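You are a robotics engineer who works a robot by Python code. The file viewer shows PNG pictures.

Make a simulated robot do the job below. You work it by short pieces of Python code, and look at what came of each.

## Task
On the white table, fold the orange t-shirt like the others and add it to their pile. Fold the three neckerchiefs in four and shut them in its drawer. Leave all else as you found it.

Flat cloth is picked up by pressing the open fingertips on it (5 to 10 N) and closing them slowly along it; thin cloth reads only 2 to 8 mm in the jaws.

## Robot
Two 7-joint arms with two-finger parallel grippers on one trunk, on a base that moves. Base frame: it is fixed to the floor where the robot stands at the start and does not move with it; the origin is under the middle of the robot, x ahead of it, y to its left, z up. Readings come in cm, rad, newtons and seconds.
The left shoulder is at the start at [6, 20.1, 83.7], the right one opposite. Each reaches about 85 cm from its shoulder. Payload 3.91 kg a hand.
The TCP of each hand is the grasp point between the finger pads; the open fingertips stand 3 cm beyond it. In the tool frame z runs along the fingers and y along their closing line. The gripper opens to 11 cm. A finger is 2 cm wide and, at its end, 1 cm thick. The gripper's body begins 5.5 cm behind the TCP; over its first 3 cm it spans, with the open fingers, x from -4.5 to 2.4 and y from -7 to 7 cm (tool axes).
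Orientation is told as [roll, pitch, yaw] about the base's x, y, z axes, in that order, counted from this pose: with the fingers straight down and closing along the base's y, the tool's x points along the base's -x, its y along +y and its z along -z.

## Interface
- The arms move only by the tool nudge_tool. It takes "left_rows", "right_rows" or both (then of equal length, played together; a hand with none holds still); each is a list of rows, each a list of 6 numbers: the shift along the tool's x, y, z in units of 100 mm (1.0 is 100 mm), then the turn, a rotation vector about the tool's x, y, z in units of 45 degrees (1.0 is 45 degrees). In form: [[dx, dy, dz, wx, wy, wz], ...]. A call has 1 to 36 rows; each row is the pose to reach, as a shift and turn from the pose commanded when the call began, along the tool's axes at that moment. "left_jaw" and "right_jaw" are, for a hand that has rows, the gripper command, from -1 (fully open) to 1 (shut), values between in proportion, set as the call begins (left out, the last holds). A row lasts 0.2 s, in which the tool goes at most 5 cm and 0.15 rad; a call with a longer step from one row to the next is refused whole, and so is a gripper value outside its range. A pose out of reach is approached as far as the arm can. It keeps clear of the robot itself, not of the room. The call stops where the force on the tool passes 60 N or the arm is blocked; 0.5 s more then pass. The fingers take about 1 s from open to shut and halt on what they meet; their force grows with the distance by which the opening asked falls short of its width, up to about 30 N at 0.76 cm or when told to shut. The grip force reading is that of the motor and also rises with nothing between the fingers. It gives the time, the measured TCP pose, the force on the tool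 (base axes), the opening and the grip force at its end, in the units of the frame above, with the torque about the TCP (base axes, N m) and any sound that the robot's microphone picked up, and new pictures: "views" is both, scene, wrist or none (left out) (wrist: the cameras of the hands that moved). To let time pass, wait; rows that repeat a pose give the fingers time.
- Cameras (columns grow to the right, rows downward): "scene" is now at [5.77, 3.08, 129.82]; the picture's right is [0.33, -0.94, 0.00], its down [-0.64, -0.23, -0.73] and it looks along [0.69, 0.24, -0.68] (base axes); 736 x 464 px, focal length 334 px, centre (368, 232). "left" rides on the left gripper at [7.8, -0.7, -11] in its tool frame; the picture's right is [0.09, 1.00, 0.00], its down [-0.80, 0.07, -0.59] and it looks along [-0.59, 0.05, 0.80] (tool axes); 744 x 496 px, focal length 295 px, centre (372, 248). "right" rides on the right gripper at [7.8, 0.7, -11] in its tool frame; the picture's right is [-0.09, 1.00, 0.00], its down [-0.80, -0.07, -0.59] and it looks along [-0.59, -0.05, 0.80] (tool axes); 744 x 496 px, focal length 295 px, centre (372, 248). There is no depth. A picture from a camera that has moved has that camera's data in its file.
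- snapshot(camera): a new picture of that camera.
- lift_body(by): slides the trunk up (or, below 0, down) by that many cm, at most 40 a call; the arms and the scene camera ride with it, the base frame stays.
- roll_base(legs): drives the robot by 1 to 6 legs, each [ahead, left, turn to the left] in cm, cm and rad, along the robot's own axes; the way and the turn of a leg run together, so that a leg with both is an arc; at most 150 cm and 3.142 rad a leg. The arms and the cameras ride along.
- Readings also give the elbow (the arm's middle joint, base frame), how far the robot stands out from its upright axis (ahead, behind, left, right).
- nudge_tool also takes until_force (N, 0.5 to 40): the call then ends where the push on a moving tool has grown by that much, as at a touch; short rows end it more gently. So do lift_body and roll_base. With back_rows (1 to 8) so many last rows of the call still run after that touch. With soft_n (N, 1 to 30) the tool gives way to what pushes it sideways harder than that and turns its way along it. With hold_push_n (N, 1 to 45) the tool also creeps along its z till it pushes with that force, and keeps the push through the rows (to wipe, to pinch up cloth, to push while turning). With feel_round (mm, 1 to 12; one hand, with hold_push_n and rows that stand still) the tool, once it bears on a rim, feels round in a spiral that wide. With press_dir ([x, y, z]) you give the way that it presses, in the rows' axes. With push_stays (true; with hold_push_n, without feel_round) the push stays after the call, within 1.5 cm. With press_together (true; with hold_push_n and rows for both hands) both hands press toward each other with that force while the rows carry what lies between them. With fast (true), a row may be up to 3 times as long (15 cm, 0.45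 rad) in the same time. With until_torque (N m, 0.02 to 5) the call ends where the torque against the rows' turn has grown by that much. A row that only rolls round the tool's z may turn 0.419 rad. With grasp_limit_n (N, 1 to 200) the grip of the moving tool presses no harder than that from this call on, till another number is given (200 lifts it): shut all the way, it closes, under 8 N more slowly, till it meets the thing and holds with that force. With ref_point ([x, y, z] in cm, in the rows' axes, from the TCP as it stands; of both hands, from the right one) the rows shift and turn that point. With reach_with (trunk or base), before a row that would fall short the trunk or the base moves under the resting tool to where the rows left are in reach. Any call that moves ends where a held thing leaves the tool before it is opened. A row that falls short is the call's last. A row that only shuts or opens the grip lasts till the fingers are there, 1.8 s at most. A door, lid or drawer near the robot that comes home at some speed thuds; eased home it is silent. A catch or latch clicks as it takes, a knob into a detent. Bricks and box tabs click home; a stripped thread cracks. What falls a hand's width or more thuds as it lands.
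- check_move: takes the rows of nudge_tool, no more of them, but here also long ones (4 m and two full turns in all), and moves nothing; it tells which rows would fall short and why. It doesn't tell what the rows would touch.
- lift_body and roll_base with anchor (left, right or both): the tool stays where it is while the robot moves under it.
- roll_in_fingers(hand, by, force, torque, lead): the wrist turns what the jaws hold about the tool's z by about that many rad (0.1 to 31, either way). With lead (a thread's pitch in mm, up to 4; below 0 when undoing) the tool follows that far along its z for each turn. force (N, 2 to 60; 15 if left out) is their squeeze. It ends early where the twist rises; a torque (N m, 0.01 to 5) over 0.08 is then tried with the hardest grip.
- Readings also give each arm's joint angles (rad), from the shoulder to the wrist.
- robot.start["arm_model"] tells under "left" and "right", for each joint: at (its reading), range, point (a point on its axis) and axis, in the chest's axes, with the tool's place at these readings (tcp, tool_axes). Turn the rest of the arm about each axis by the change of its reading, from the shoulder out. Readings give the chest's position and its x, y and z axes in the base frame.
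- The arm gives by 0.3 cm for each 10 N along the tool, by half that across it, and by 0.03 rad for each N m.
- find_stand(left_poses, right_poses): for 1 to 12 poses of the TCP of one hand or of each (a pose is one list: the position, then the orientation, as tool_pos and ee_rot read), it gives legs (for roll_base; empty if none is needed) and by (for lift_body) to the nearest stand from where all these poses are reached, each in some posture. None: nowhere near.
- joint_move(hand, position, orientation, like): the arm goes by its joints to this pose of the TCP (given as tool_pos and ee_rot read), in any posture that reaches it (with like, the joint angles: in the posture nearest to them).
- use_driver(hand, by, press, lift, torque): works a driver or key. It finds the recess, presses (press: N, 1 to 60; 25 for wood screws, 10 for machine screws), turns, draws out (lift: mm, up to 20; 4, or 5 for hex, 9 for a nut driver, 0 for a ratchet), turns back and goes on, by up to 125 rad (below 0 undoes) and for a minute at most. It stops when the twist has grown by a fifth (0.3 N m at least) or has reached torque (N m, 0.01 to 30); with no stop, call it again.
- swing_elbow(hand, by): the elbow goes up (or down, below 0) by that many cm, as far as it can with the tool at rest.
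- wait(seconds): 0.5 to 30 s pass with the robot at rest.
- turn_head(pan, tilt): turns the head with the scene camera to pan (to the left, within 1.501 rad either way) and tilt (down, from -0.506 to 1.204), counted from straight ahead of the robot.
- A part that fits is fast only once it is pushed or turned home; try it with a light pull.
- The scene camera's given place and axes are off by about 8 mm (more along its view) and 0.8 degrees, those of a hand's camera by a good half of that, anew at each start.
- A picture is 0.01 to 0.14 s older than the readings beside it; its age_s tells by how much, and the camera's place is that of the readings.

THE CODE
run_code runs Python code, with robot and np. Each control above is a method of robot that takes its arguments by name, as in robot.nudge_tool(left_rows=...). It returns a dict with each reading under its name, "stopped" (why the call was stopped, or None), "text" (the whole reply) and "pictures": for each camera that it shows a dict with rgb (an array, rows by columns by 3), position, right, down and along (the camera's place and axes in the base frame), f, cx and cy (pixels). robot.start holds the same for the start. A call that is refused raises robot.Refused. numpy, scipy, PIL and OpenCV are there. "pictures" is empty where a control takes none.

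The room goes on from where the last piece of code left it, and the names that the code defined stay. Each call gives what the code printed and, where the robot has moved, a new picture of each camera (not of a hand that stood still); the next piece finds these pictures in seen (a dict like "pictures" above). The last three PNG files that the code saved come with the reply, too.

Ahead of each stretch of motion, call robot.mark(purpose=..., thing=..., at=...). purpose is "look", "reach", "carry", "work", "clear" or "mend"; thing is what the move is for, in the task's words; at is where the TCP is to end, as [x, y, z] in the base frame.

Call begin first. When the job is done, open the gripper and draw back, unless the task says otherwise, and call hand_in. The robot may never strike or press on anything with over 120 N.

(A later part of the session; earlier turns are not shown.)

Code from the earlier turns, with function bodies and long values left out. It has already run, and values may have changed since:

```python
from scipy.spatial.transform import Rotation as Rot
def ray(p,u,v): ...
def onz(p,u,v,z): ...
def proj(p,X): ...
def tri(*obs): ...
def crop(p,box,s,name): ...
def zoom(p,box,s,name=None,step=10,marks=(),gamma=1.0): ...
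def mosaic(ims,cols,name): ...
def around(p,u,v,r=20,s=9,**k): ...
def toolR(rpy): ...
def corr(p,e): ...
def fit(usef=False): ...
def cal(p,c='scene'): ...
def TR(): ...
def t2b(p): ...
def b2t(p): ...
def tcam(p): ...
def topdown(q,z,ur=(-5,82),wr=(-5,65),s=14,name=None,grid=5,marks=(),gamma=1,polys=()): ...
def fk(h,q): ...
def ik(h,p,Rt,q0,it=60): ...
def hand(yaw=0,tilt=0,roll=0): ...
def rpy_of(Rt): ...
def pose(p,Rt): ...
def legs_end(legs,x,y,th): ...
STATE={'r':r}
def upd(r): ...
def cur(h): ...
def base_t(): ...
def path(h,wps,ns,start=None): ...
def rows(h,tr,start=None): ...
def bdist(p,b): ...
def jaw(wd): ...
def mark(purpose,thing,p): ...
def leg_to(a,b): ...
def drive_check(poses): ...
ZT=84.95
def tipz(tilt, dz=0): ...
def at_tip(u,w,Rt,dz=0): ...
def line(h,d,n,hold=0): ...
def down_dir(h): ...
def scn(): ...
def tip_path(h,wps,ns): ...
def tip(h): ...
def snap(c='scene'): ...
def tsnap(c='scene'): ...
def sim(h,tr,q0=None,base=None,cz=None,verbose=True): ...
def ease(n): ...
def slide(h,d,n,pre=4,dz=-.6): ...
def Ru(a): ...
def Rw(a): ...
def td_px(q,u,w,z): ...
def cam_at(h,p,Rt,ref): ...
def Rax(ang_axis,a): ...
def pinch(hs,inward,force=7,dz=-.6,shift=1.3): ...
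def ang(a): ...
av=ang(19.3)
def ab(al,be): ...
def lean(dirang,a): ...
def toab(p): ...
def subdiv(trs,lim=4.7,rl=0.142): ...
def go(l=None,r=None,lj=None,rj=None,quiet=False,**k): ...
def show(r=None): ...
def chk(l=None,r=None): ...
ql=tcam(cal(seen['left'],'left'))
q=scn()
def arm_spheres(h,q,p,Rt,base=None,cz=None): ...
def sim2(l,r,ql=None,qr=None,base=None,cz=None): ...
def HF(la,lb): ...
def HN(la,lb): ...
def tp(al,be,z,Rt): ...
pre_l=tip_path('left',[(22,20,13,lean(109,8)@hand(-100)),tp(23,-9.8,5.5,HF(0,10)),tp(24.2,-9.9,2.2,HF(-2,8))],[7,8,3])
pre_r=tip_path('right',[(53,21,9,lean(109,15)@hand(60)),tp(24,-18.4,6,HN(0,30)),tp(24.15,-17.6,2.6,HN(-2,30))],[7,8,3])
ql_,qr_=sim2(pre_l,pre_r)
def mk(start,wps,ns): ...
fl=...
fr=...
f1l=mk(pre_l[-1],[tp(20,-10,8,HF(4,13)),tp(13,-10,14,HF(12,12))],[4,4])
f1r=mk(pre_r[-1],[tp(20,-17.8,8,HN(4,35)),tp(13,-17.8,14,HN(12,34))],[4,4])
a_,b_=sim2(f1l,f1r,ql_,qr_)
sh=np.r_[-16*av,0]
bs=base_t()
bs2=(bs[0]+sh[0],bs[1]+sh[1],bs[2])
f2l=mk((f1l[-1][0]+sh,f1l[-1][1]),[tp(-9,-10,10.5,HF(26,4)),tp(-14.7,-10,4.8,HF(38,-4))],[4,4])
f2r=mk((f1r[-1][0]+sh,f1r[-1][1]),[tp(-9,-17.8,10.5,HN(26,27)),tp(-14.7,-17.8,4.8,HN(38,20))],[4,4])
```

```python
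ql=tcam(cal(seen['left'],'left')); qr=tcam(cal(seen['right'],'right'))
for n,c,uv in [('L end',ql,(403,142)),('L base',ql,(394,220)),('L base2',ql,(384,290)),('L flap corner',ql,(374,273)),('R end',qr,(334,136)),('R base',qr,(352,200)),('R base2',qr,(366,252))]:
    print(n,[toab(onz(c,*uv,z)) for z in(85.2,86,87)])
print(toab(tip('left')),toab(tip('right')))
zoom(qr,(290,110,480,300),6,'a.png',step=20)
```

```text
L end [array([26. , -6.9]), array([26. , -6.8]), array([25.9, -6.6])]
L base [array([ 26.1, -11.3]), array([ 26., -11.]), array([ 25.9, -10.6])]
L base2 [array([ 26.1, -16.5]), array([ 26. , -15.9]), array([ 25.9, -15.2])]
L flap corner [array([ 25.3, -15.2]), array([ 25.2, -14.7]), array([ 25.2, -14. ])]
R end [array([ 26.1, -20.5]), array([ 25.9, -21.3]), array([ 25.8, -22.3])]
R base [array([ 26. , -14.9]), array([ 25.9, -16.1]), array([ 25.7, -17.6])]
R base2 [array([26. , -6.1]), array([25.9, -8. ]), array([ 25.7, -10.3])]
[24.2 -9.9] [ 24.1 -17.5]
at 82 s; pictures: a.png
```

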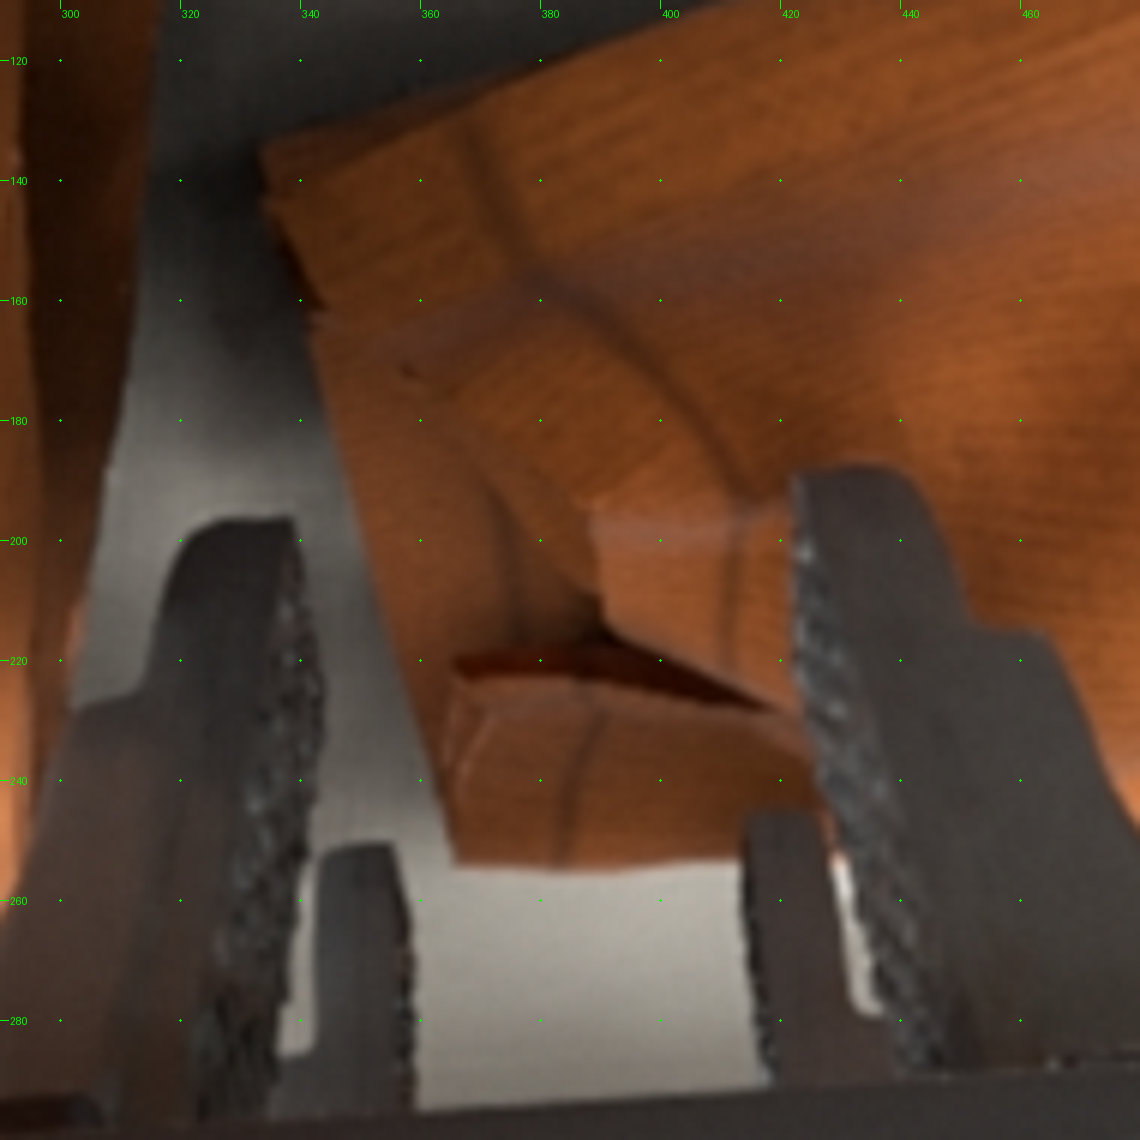

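```python
tl=tip_path('left',[tp(23.1,-9.9,1.5,HF(-1,8)),tp(23.1,-9.9,0.8,HF(-1,8))],[1,1]); tr_=tip_path('right',[tp(23.1,-17.3,2.0,HN(-2,30)),tp(23.1,-17.3,1.1,HN(-2,30))],[1,1])
tl+=[tl[-1]]*4; tr_+=[tr_[-1]]*4
mark('work','orange t-shirt: pinch up the hem',tr_[-1][0])
res=go(tl,tr_,hold_push_n=7)
```

```text
left tip [46.17 31.45  0.62] ytr [-161.   -8.   -1.] F [ 0.  -0.4  8.2] jaw 4.25 0.0 elb [ 25.   7. 113.] q [-0.63  1.23  0.17  0.73 -0.56  1.4  -1.96]
right tip [48.5  24.63  0.91] ytr [18. 30.  2.] F [-0.1 -1.3  7.6] jaw 4.14 0.1 elb [ 61.  -9. 126.] q [-0.11  0.3  -0.05  2.04 -0.38  0.34 -0.02]
t 83.9 base [ 30.983 -24.515   1.562] chest z 95.64
at 84 s; pictures: scene, right, left
```

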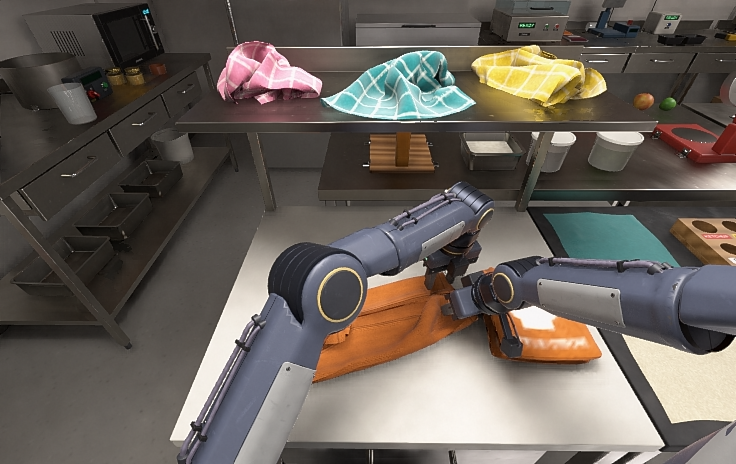

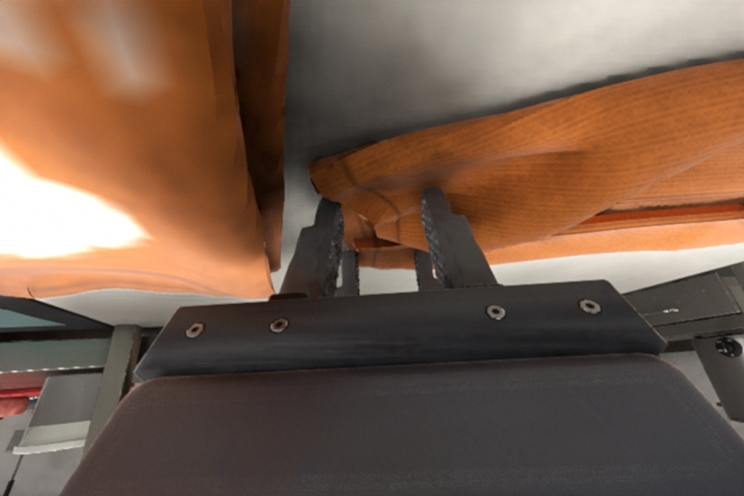

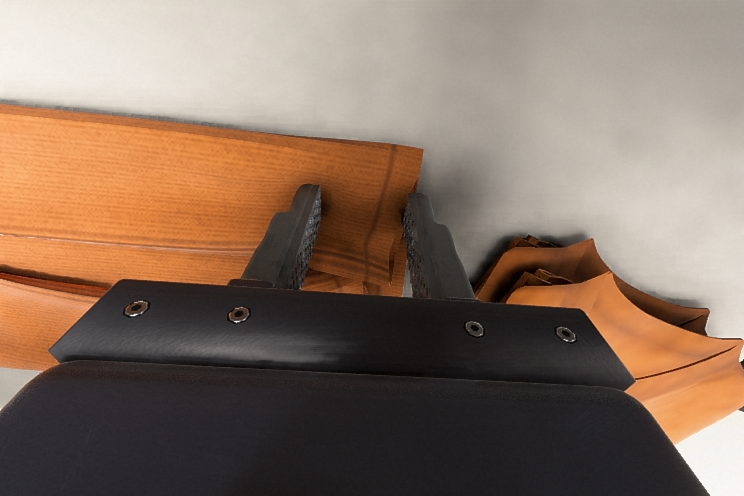

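```python
def shut(hs,inward,force=7,shift=1.3,**k):
    b={}
    for h in hs:
        p,Rt=cur(h); b[h]=[(p+np.r_[inward[h],0]*shift*k_,Rt) for k_ in (.15,.4,.7,1,1,1)]
    return go(b.get('left'),b.get('right'),lj=1 if 'left' in hs else None,rj=1 if 'right' in hs else None,hold_push_n=force,grasp_limit_n=7.5,**k)
res=shut(('left','right'),{'left':-av,'right':-av},shift=1.6)
ql=tsnap('left'); qr=tsnap('right')
mosaic([zoom(ql,(280,110,460,300),4,step=50),zoom(qr,(290,120,470,310),4,step=50)],2,'a.png')
```

```text
left tip [44.6  30.89  0.63] ytr [-160.   -8.   -1.] F [-1.5 -0.9  7.7] jaw 0.96 6.8 elb [ 23.   7. 114.] q [-0.61  1.17  0.17  0.83 -0.57  1.37 -1.95]
right tip [46.93 24.21  0.89] ytr [18. 30.  3.] F [-0.5  0.  10. ] jaw 0.67 8.8 elb [ 61.  -9. 127.] q [-0.18  0.31 -0.08  2.06 -0.42  0.32  0.06]
t 86.7 base [ 30.983 -24.515   1.562] chest z 95.65
at 87 s; pictures: scene, right, left, a.png
```

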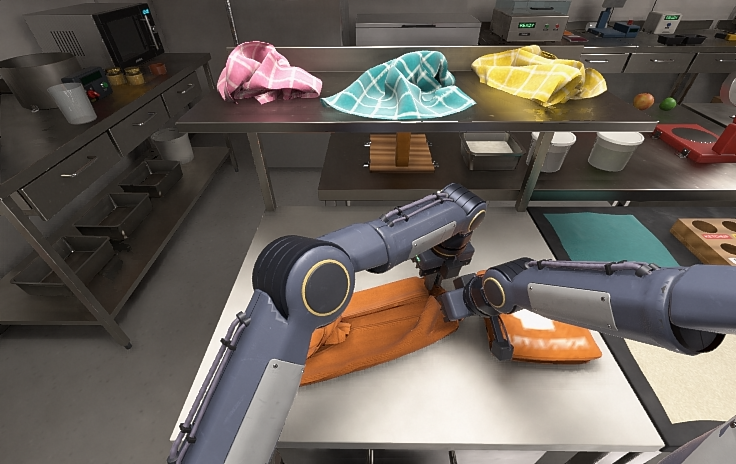

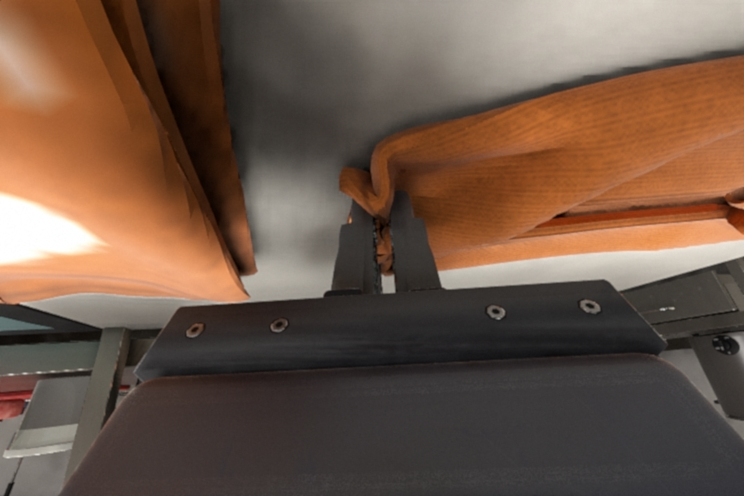

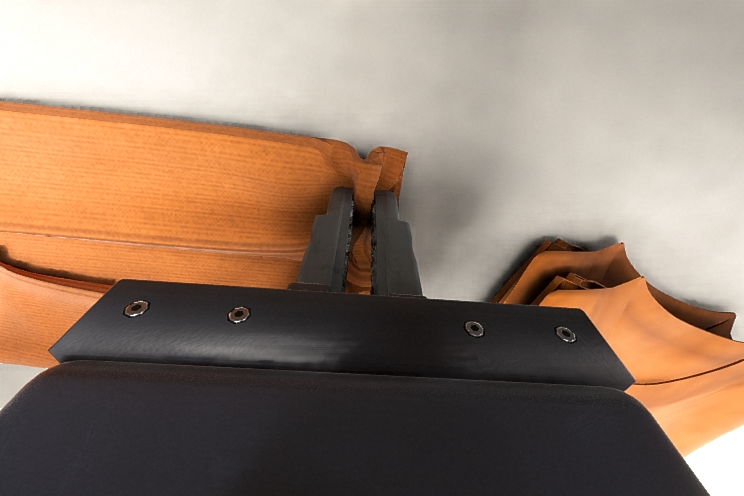

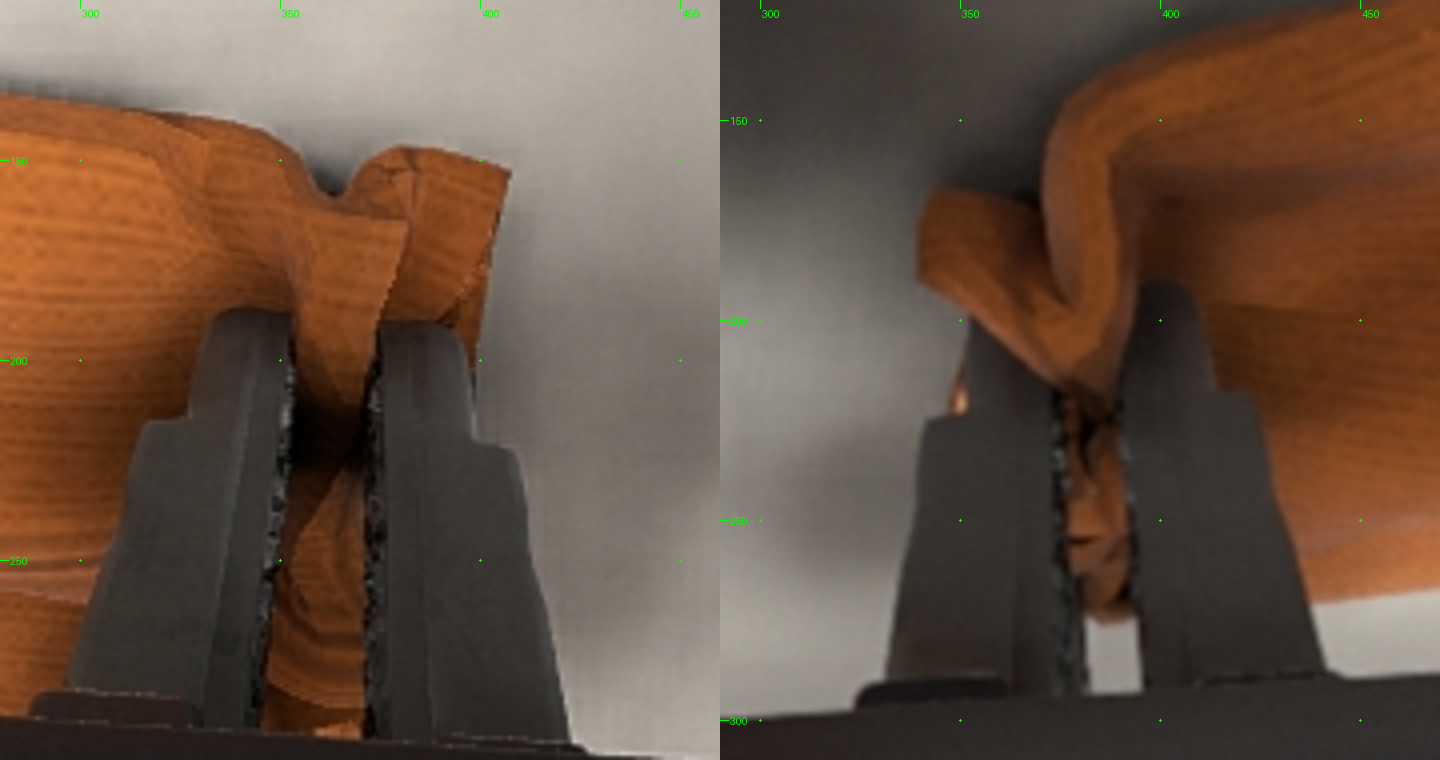

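```python
tl=tip_path('left',[tp(19.5,-10,6.5,HF(4,12)),tp(12,-10,14,HF(12,12))],[4,5]); tr_=tip_path('right',[tp(19.5,-17.5,6.5,HN(4,34)),tp(12,-17.6,14,HN(12,34))],[4,5])
sim2(tl,tr_)
mark('work','orange t-shirt: fold the hem to the collar',tr_[-1][0])
res=go(tl,tr_,lj=1,rj=1,grasp_limit_n=22)
q=tsnap(); zoom(q,(220,200,520,420),4.5,'a.png',step=50)
```

```text
left ikerr 0.00 reach 52..59 dq 0.07 j6 1.20..1.36 {'shelf': (3.0, 'cam', 8)} q [-0.49  0.65  0.23  1.27 -0.51  1.2  -1.97]
right ikerr 0.00 reach 33..36 dq 0.09 j6 0.34..0.82 {} q [-0.76  0.17 -0.11  1.96 -0.83  0.82  0.65]
arms (2.2, 'bo', 'bo', 0) j7 [-1.97  0.1 ] [-1.92  0.65]
left tip [35.72 27.68 13.68] ytr [-159.  -12.   12.] F [ 0.4 -1.5 -0.2] jaw 0.67 23.0 elb [ 11.  -1. 124.] q [-0.48  0.64  0.23  1.28 -0.51  1.2  -1.98]
right tip [38.2  20.4  13.59] ytr [ 28.  33. -15.] F [-1.2  1.9  0.1] jaw 0.52 18.2 elb [ 59. -14. 128.] q [-0.76  0.18 -0.1   1.97 -0.84  0.83  0.67]
t 89.7 base [ 30.988 -24.506   1.562] chest z 95.64
at 90 s; pictures: scene, right, left, a.png
```

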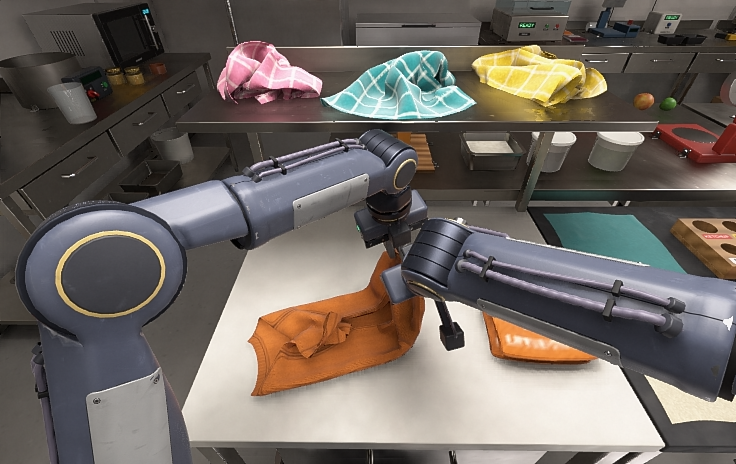

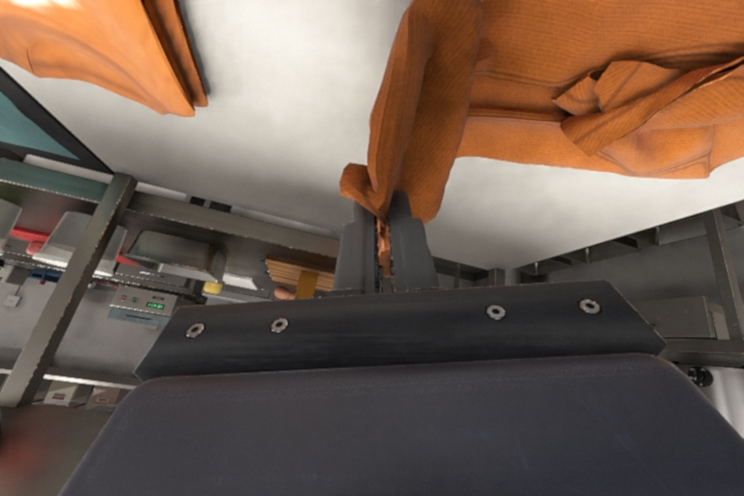

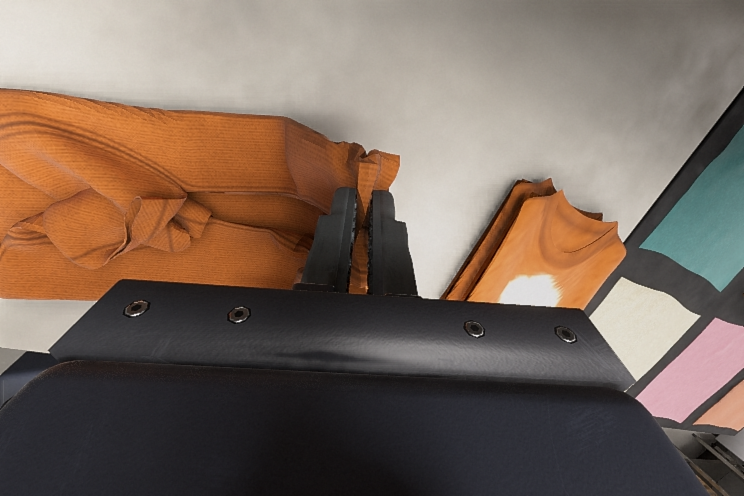

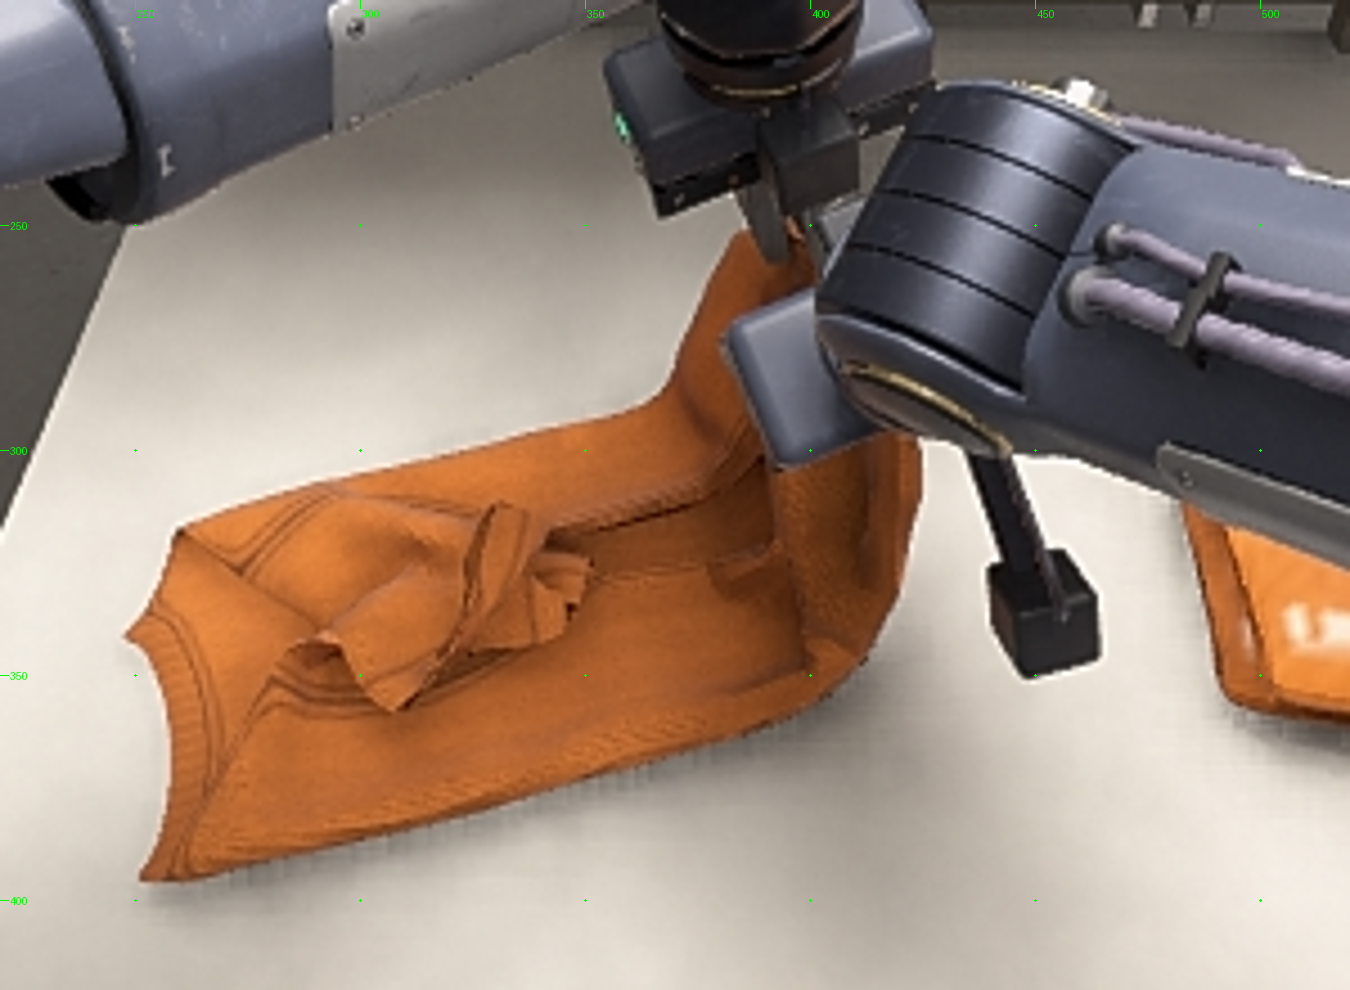

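```python
tl=tip_path('left',[tp(9,-10.2,16.3,HF(16,13))],[3]); tr_=tip_path('right',[tp(9,-17.4,16.3,HN(16,35))],[3])
a_,b_=sim2(tl,tr_)
sh=np.r_[-12*av,0]; bs=base_t(); bs2=(bs[0]+sh[0],bs[1]+sh[1],bs[2])
f2l=mk((tl[-1][0]+sh,tl[-1][1]),[tp(-9.5,-10.4,11.5,HF(28,6)),tp(-14.0,-10.6,5.5,HF(38,-2))],[4,4]); f2r=mk((tr_[-1][0]+sh,tr_[-1][1]),[tp(-9.5,-17.6,11.5,HN(28,28)),tp(-14,-17.8,5.5,HN(38,21))],[4,4])
sim2(f2l,f2r,a_,b_,base=bs2)
res=go(tl,tr_)
res=upd(robot.roll_base(legs=[leg_to(base_t(),bs2)])); show()
q=tsnap(); zoom(q,(260,200,560,420),4.5,'a.png',step=50); print(toab(tip('left')),toab(tip('right')))
```

```text
left ikerr 0.00 reach 50..52 dq 0.05 j6 1.14..1.18 {'shelf': (2.1, 'cam', 2)} q [-0.43  0.52  0.25  1.38 -0.48  1.14 -2.  ]
right ikerr 0.00 reach 37..38 dq 0.04 j6 0.86..0.94 {} q [-0.84  0.21 -0.07  1.9  -0.88  0.94  0.74]
arms (2.1, 'bo', 'bo', 2) j7 [-2.    0.69] [-1.98  0.74]
left ikerr 0.00 reach 39..48 dq 0.13 j6 0.74..1.06 {} q [ 0.29  0.39  0.44  1.85  0.16  0.74 -2.85]
right ikerr 0.00 reach 38..44 dq 0.08 j6 1.00..1.31 {} q [-1.08  0.81 -0.04  1.66 -0.92  1.31  1.02]
arms (2.2, 'bo', 'bo', 0) j7 [-2.85  0.8 ] [-2.06  1.02]
left tip [32.88 26.42 16.2 ] ytr [-157.  -13.   17.] F [ 0.2 -0.5  0.1] jaw 0.67 23.2 elb [  7.  -4. 126.] q [-0.43  0.5   0.26  1.4  -0.48  1.14 -2.  ]
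right tip [35.35 19.6  16.34] ytr [ 30.  34. -19.] F [-0.4  1.  -0.2] jaw 0.52 18.4 elb [ 58. -14. 128.] q [-0.85  0.21 -0.06  1.91 -0.88  0.95  0.75]
t 91.0 base [ 30.988 -24.506   1.56 ] chest z 95.63
left tip [21.46 22.39 16.26] ytr [-157.  -12.   17.] F [-0.1 -0.6  0.1] jaw 0.67 22.9 elb [ -4.  -8. 126.] q [-0.42  0.5   0.26  1.4  -0.48  1.13 -2.  ]
right tip [23.95 15.57 16.35] ytr [ 30.  34. -19.] F [-0.6  0.5 -0.3] jaw 0.52 18.3 elb [ 47. -18. 128.] q [-0.85  0.21 -0.06  1.91 -0.88  0.95  0.74]
t 92.5 base [ 19.709 -28.486   1.566] chest z 95.64
[ -3.2 -10.2] [ -3.1 -17.5]
at 93 s; pictures: scene, right, left, a.png
```

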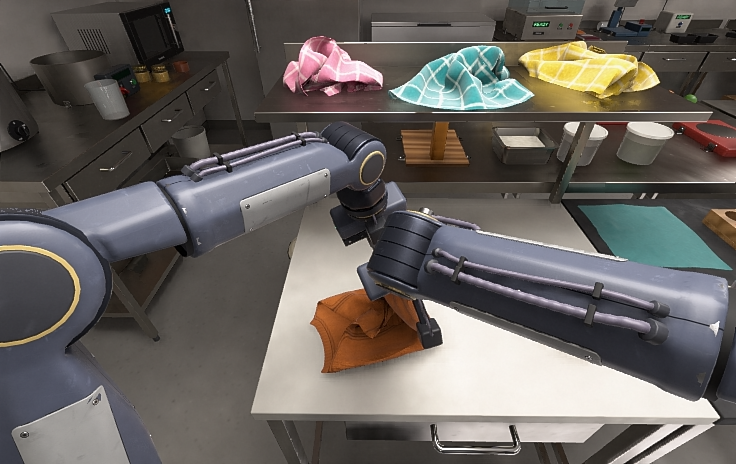

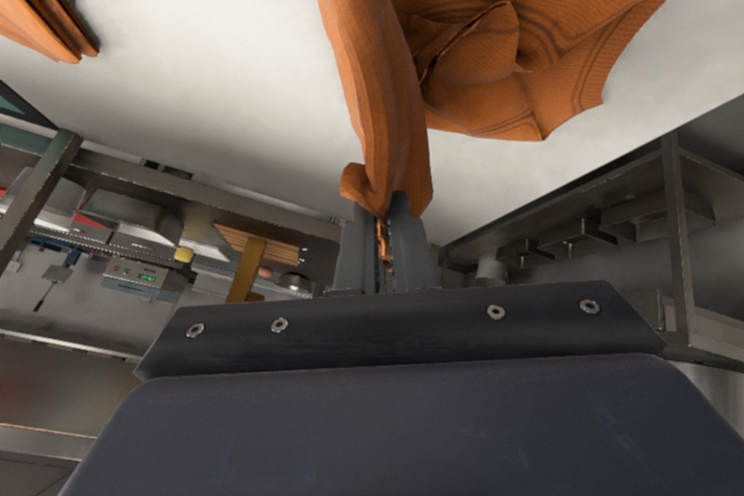

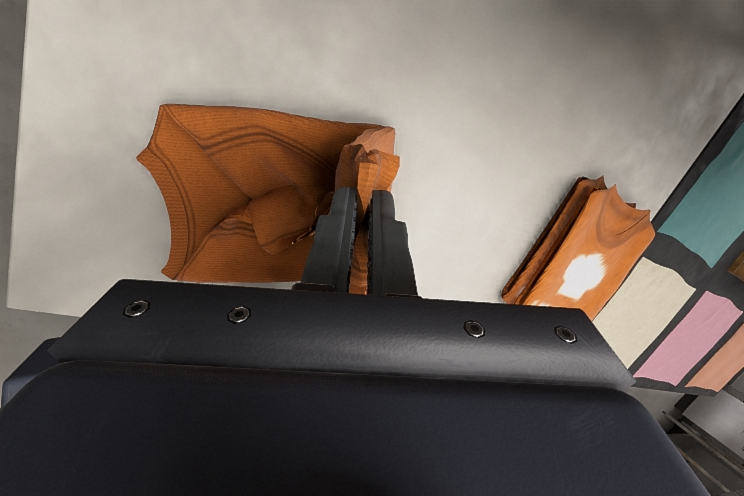

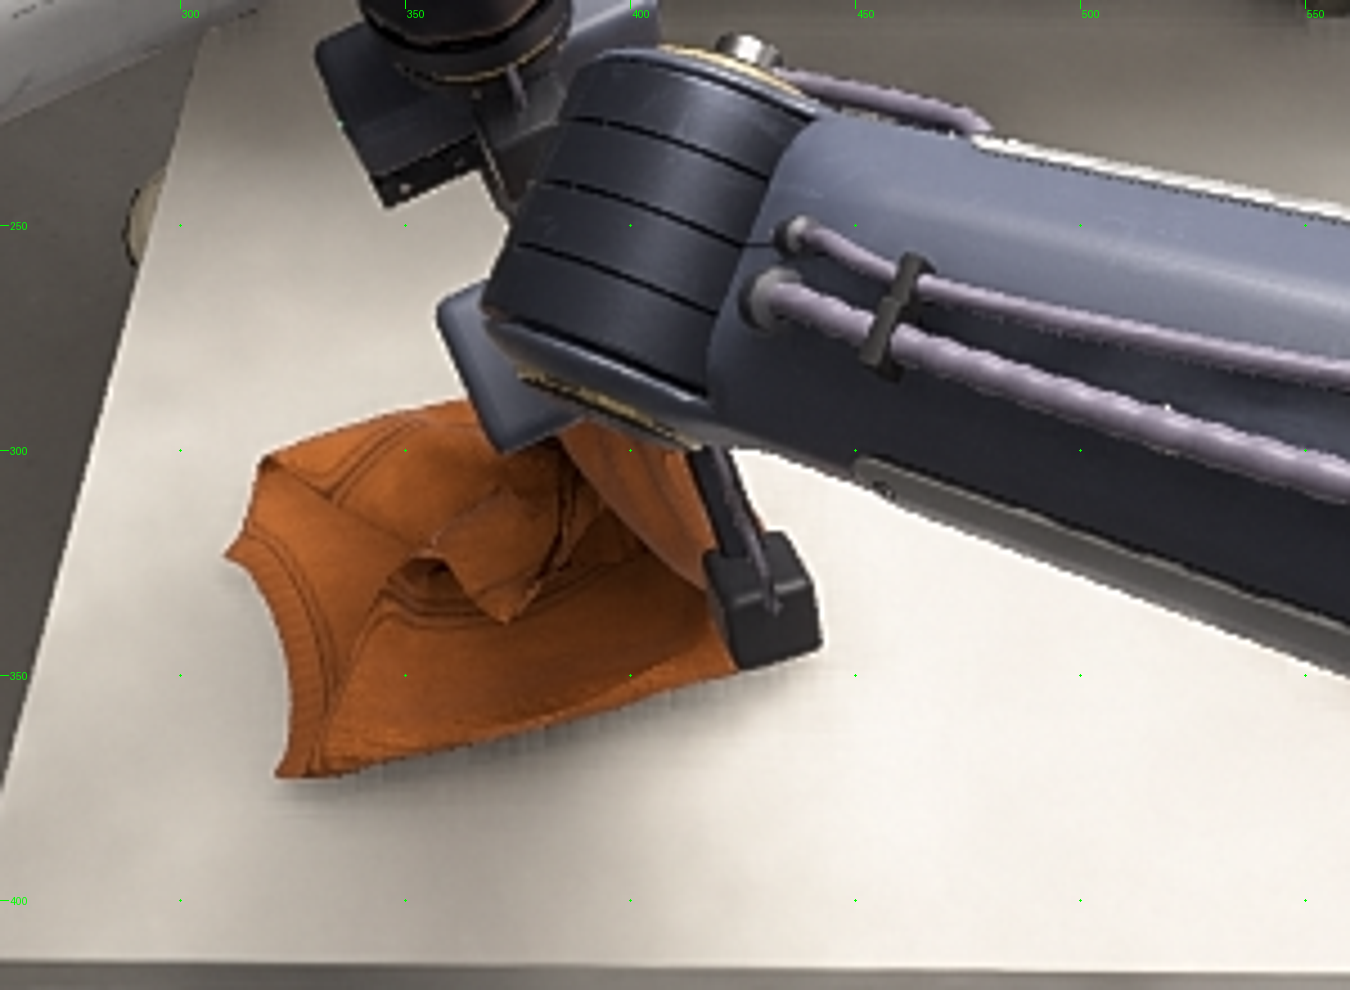

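```python
ql=tcam(cal(seen['left'],'left')); qr=tcam(cal(seen['right'],'right')); q=scn()
for n,c,uv in [('near collar tip',q,(321,372)),('far collar tip',q,(310,323)),('far sh',q,(318,302)),('neck',q,(323,345)),('L far sh',ql,(162,104)),('L far col',ql,(137,158)),('L near col',ql,(162,272)),('L fold',ql,(394,127))]:
    print(n,[toab(onz(c,*uv,z)) for z in(85.4,86.5,88)])
zoom(ql,(120,80,420,300),4.5,'a.png',step=50)
```

```text
near collar tip [array([-18.4, -21.5]), array([-18.4, -22.1]), array([-18.5, -22.9])]
far collar tip [array([-18.3, -10.8]), array([-18.3, -11.6]), array([-18.3, -12.7])]
far sh [array([-15.7,  -6.1]), array([-15.7,  -7. ]), array([-15.8,  -8.2])]
neck [array([-16.9, -16.4]), array([-17. , -17.1]), array([-17., -18.])]
L far sh [array([-15.6,  -6.5]), array([-15.3,  -6.4]), array([-14.9,  -6.4])]
L far col [array([-18.1, -10.7]), array([-17.7, -10.6]), array([-17.2, -10.3])]
L near col [array([-18.2, -21.4]), array([-17.8, -20.9]), array([-17.2, -20.1])]
L fold [array([ 4.4, -6.7]), array([ 3.9, -6.6]), array([ 3.3, -6.6])]
at 93 s; pictures: a.png
```

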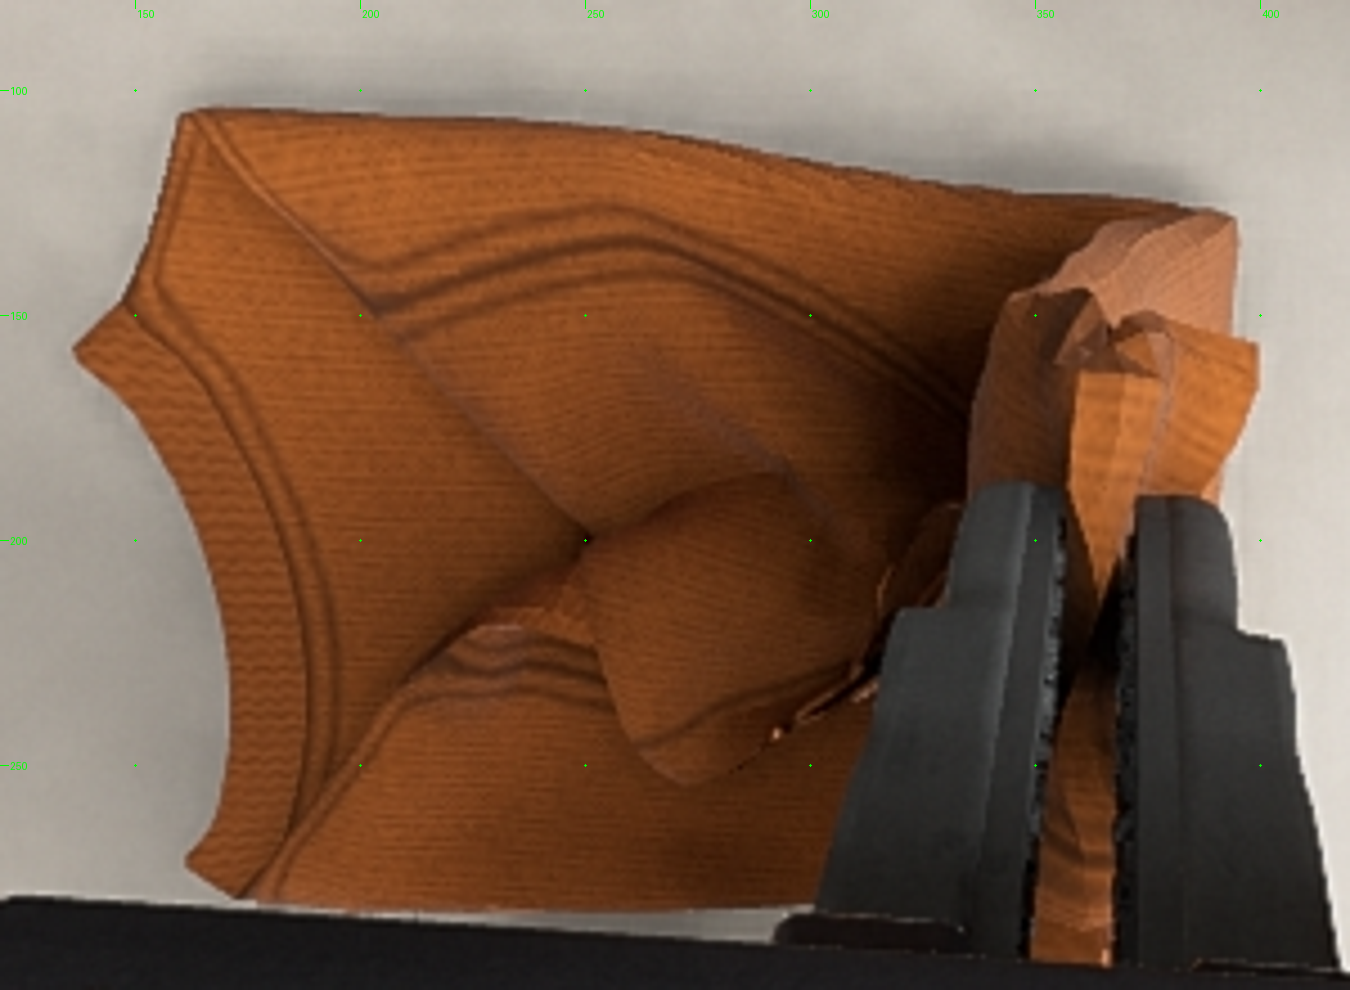

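```python
tl=tip_path('left',[tp(-9,-10.4,11.5,HF(28,6)),tp(-13.0,-10.6,5.2,HF(40,-2))],[4,5]); tr_=tip_path('right',[tp(-9,-17.6,11.5,HN(28,28)),tp(-13,-17.8,5.2,HN(40,21))],[4,5])
sim2(tl,tr_); chk(tl,tr_)
mark('work','orange t-shirt: fold the hem to the collar',tr_[-1][0])
res=go(tl,tr_)
q=tsnap(); zoom(q,(260,200,560,420),4.5,'a.png',step=50); print(toab(tip('left')),toab(tip('right')))
```

```text
left ikerr 0.00 reach 39..48 dq 0.11 j6 0.70..1.05 {} q [ 0.32  0.41  0.48  1.85  0.18  0.7  -2.86]
right ikerr 0.00 reach 38..44 dq 0.07 j6 1.00..1.32 {} q [-1.08  0.82 -0.05  1.68 -0.94  1.32  1.02]
arms (2.2, 'bo', 'bo', 0) j7 [-2.86  0.81] [-2.06  1.02]
left ikerr 0.00 reach 39..48 dq 0.11 j6 0.70..1.05 {} q [ 0.32  0.41  0.48  1.85  0.18  0.7  -2.86]
right ikerr 0.00 reach 38..44 dq 0.07 j6 1.00..1.32 {} q [-1.08  0.82 -0.05  1.68 -0.94  1.32  1.02]
9 rows; every row is in reach
left tip [12.39 18.81  5.11] ytr [-162.    1.   40.] F [-0.1 -0.2  0.2] jaw 0.63 21.9 elb [-15. -10. 123.] q [ 0.32  0.41  0.48  1.86  0.17  0.7  -2.85]
right tip [14.67 11.99  5.21] ytr [ 33.  16. -42.] F [-0.8  0.7 -0.1] jaw 0.52 18.1 elb [ 28. -11. 125.] q [-1.08  0.81 -0.05  1.68 -0.94  1.31  1.03]
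t 95.5 base [ 19.713 -28.476   1.566] chest z 95.64
[-12.9 -10.6] [-13.  -17.8]
at 96 s; pictures: scene, right, left, a.png
```

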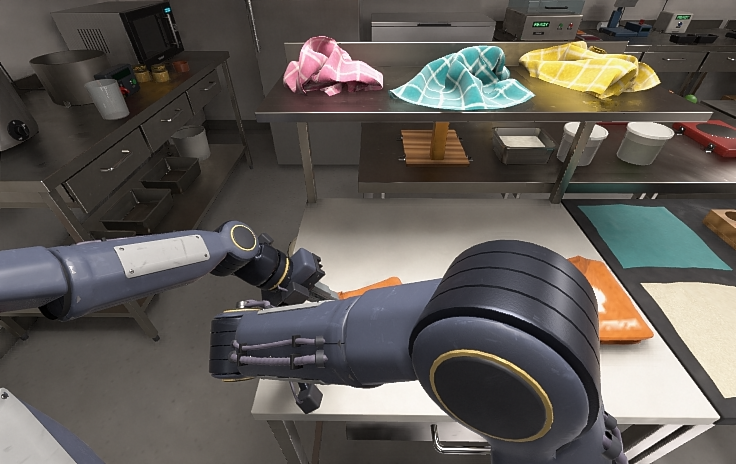

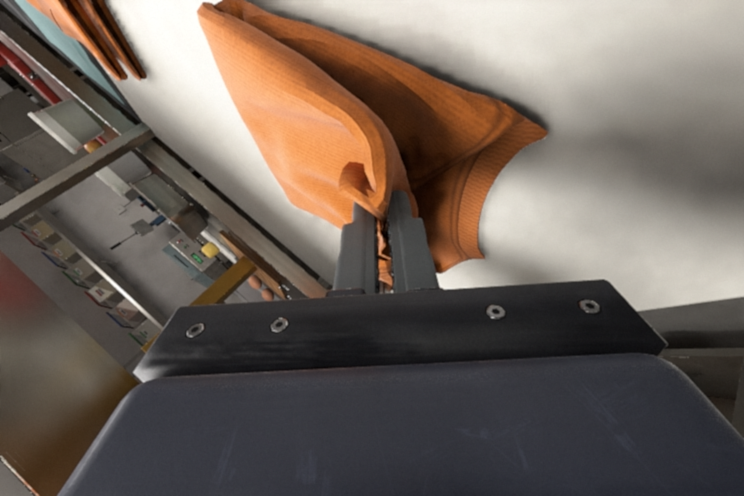

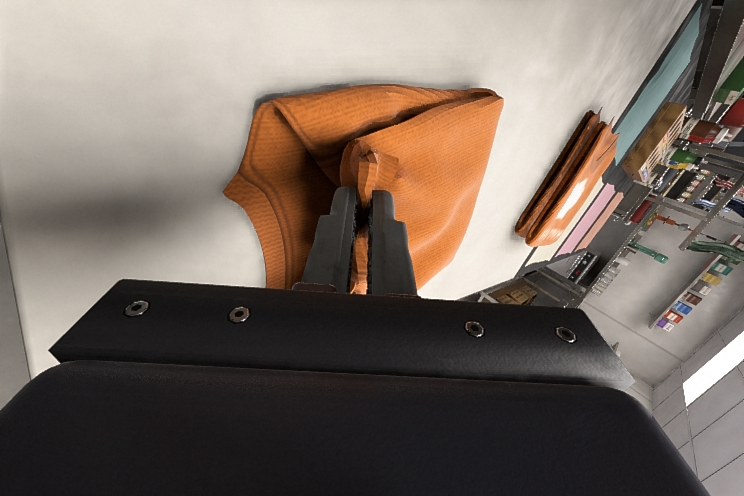

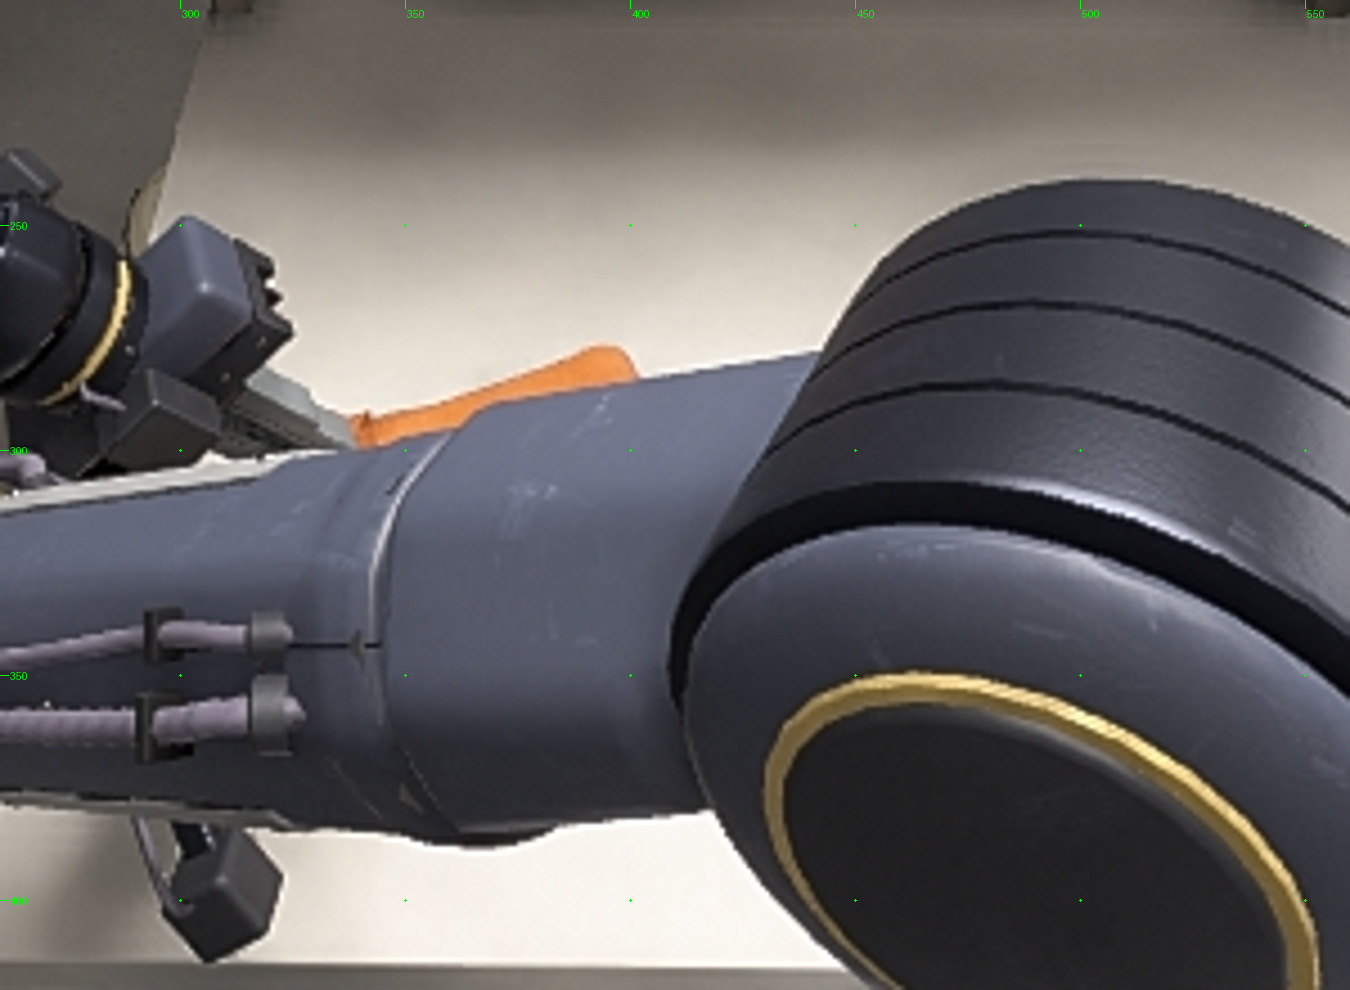

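```python
ql=tcam(cal(seen['left'],'left')); qr=tcam(cal(seen['right'],'right')); q=scn()
for n,c,uv in [('L far sh',ql,(258,104)),('L far col',ql,(223,193)),('L fold',ql,(503,98)),('R near col',qr,(548,133)),('R far col',qr,(484,259)),('R fold',qr,(198,10)),('S fold',q,(398,279))]:
    print(n,[toab(onz(c,*uv,z)) for z in(85.4,86.5,88)])
print(toab(tri((ql,503,98),(q,399,279))[0]),tri((ql,503,98),(q,399,279)))
```

```text
L far sh [array([-15.9,  -6.6]), array([-16.3,  -6.3]), array([-16.9,  -6. ])]
L far col [array([-18.3, -10.6]), array([-18.5, -10. ]), array([-18.9,  -9.2])]
L fold [array([ 6.6, -7.7]), array([ 4.5, -7.3]), array([ 1.6, -6.8])]
R near col [array([-18.4, -21.4]), array([-18.5, -22.2]), array([-18.7, -23.2])]
R far col [array([-18.2, -10.7]), array([-18.4, -12.4]), array([-18.5, -14.7])]
R fold [array([  7.5, -21.9]), array([  5.1, -22.6]), array([  1.8, -23.6])]
S fold [array([ 2.9, -5.6]), array([ 2.5, -6.5]), array([ 1.9, -7.8])]
[ 2.5 -7.1] (array([25.779, 27.222, 87.377]), [array([-2.7,  1.4]), array([ 0.2, -0.9])])
at 96 s; pictures: none, as the robot has not moved
```

```python
tl=tip_path('left',[tp(-13.6,-10.6,4.1,HF(44,-2))],[2]); tr_=tip_path('right',[tp(-13.6,-17.8,4.1,HN(44,21))],[2])
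res=go(tl,tr_,quiet=True)
tl=tip_path('left',[tp(-13.6,-10.6,4.2,HF(44,-2)),tp(-16.6,-10.6,6.4,HF(44,-2)),tp(-15,-10,11,HF(30,0)),tp(-2,-9.5,13,HF(-5,2)),tp(8,-9.5,11,HF(-35,3))],[2,3,3,5,4])
tr_=tip_path('right',[tp(-13.6,-17.8,4.2,HN(44,21)),tp(-16.6,-18.4,6.2,HN(44,21)),tp(-15,-19.5,11,HN(30,21)),tp(-2,-20.5,13,HN(-5,20)),tp(8,-20,11,HN(-35,18))],[2,3,3,5,4])
sim2(tl,tr_); chk(tl,tr_)
```

```text
left ikerr 25.91 reach 38..65 dq 0.58 j6 0.65..1.98 {'shelf': (1.6, 'wrist', 14), 'top': (-1.6, 'wrist', 16)} q [-0.64  1.87 -0.31  0.06 -0.51  1.98 -2.63]
right ikerr 0.00 reach 39..46 dq 0.24 j6 0.94..1.44 {} q [-0.03  0.25 -0.12  1.71  0.4   1.12 -0.51]
arms (-4.4, 'fo', 'fi', 15) j7 [-2.97 -0.51] [-2.03  1.04]
left ikerr 25.91 reach 38..65 dq 0.58 j6 0.65..1.98 {'shelf': (1.6, 'wrist', 14), 'top': (-1.6, 'wrist', 16)} q [-0.64  1.87 -0.31  0.06 -0.51  1.98 -2.63]
right ikerr 0.00 reach 39..46 dq 0.24 j6 0.94..1.44 {} q [-0.03  0.25 -0.12  1.71  0.4   1.12 -0.51]
17 rows; left hand would fall short: row 15, 16, 17 (row 15: joint 6 at its end (1 is at the shoulder); short by 0.9 cm and 0.035 rad; no clear posture reaches the last pose from here; it does with the base 21.2 cm ahead and -21.2 to the left; with reach_with the robot looks for a place from which the rows are in reach)
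at 96 s; pictures: scene, right, left
```

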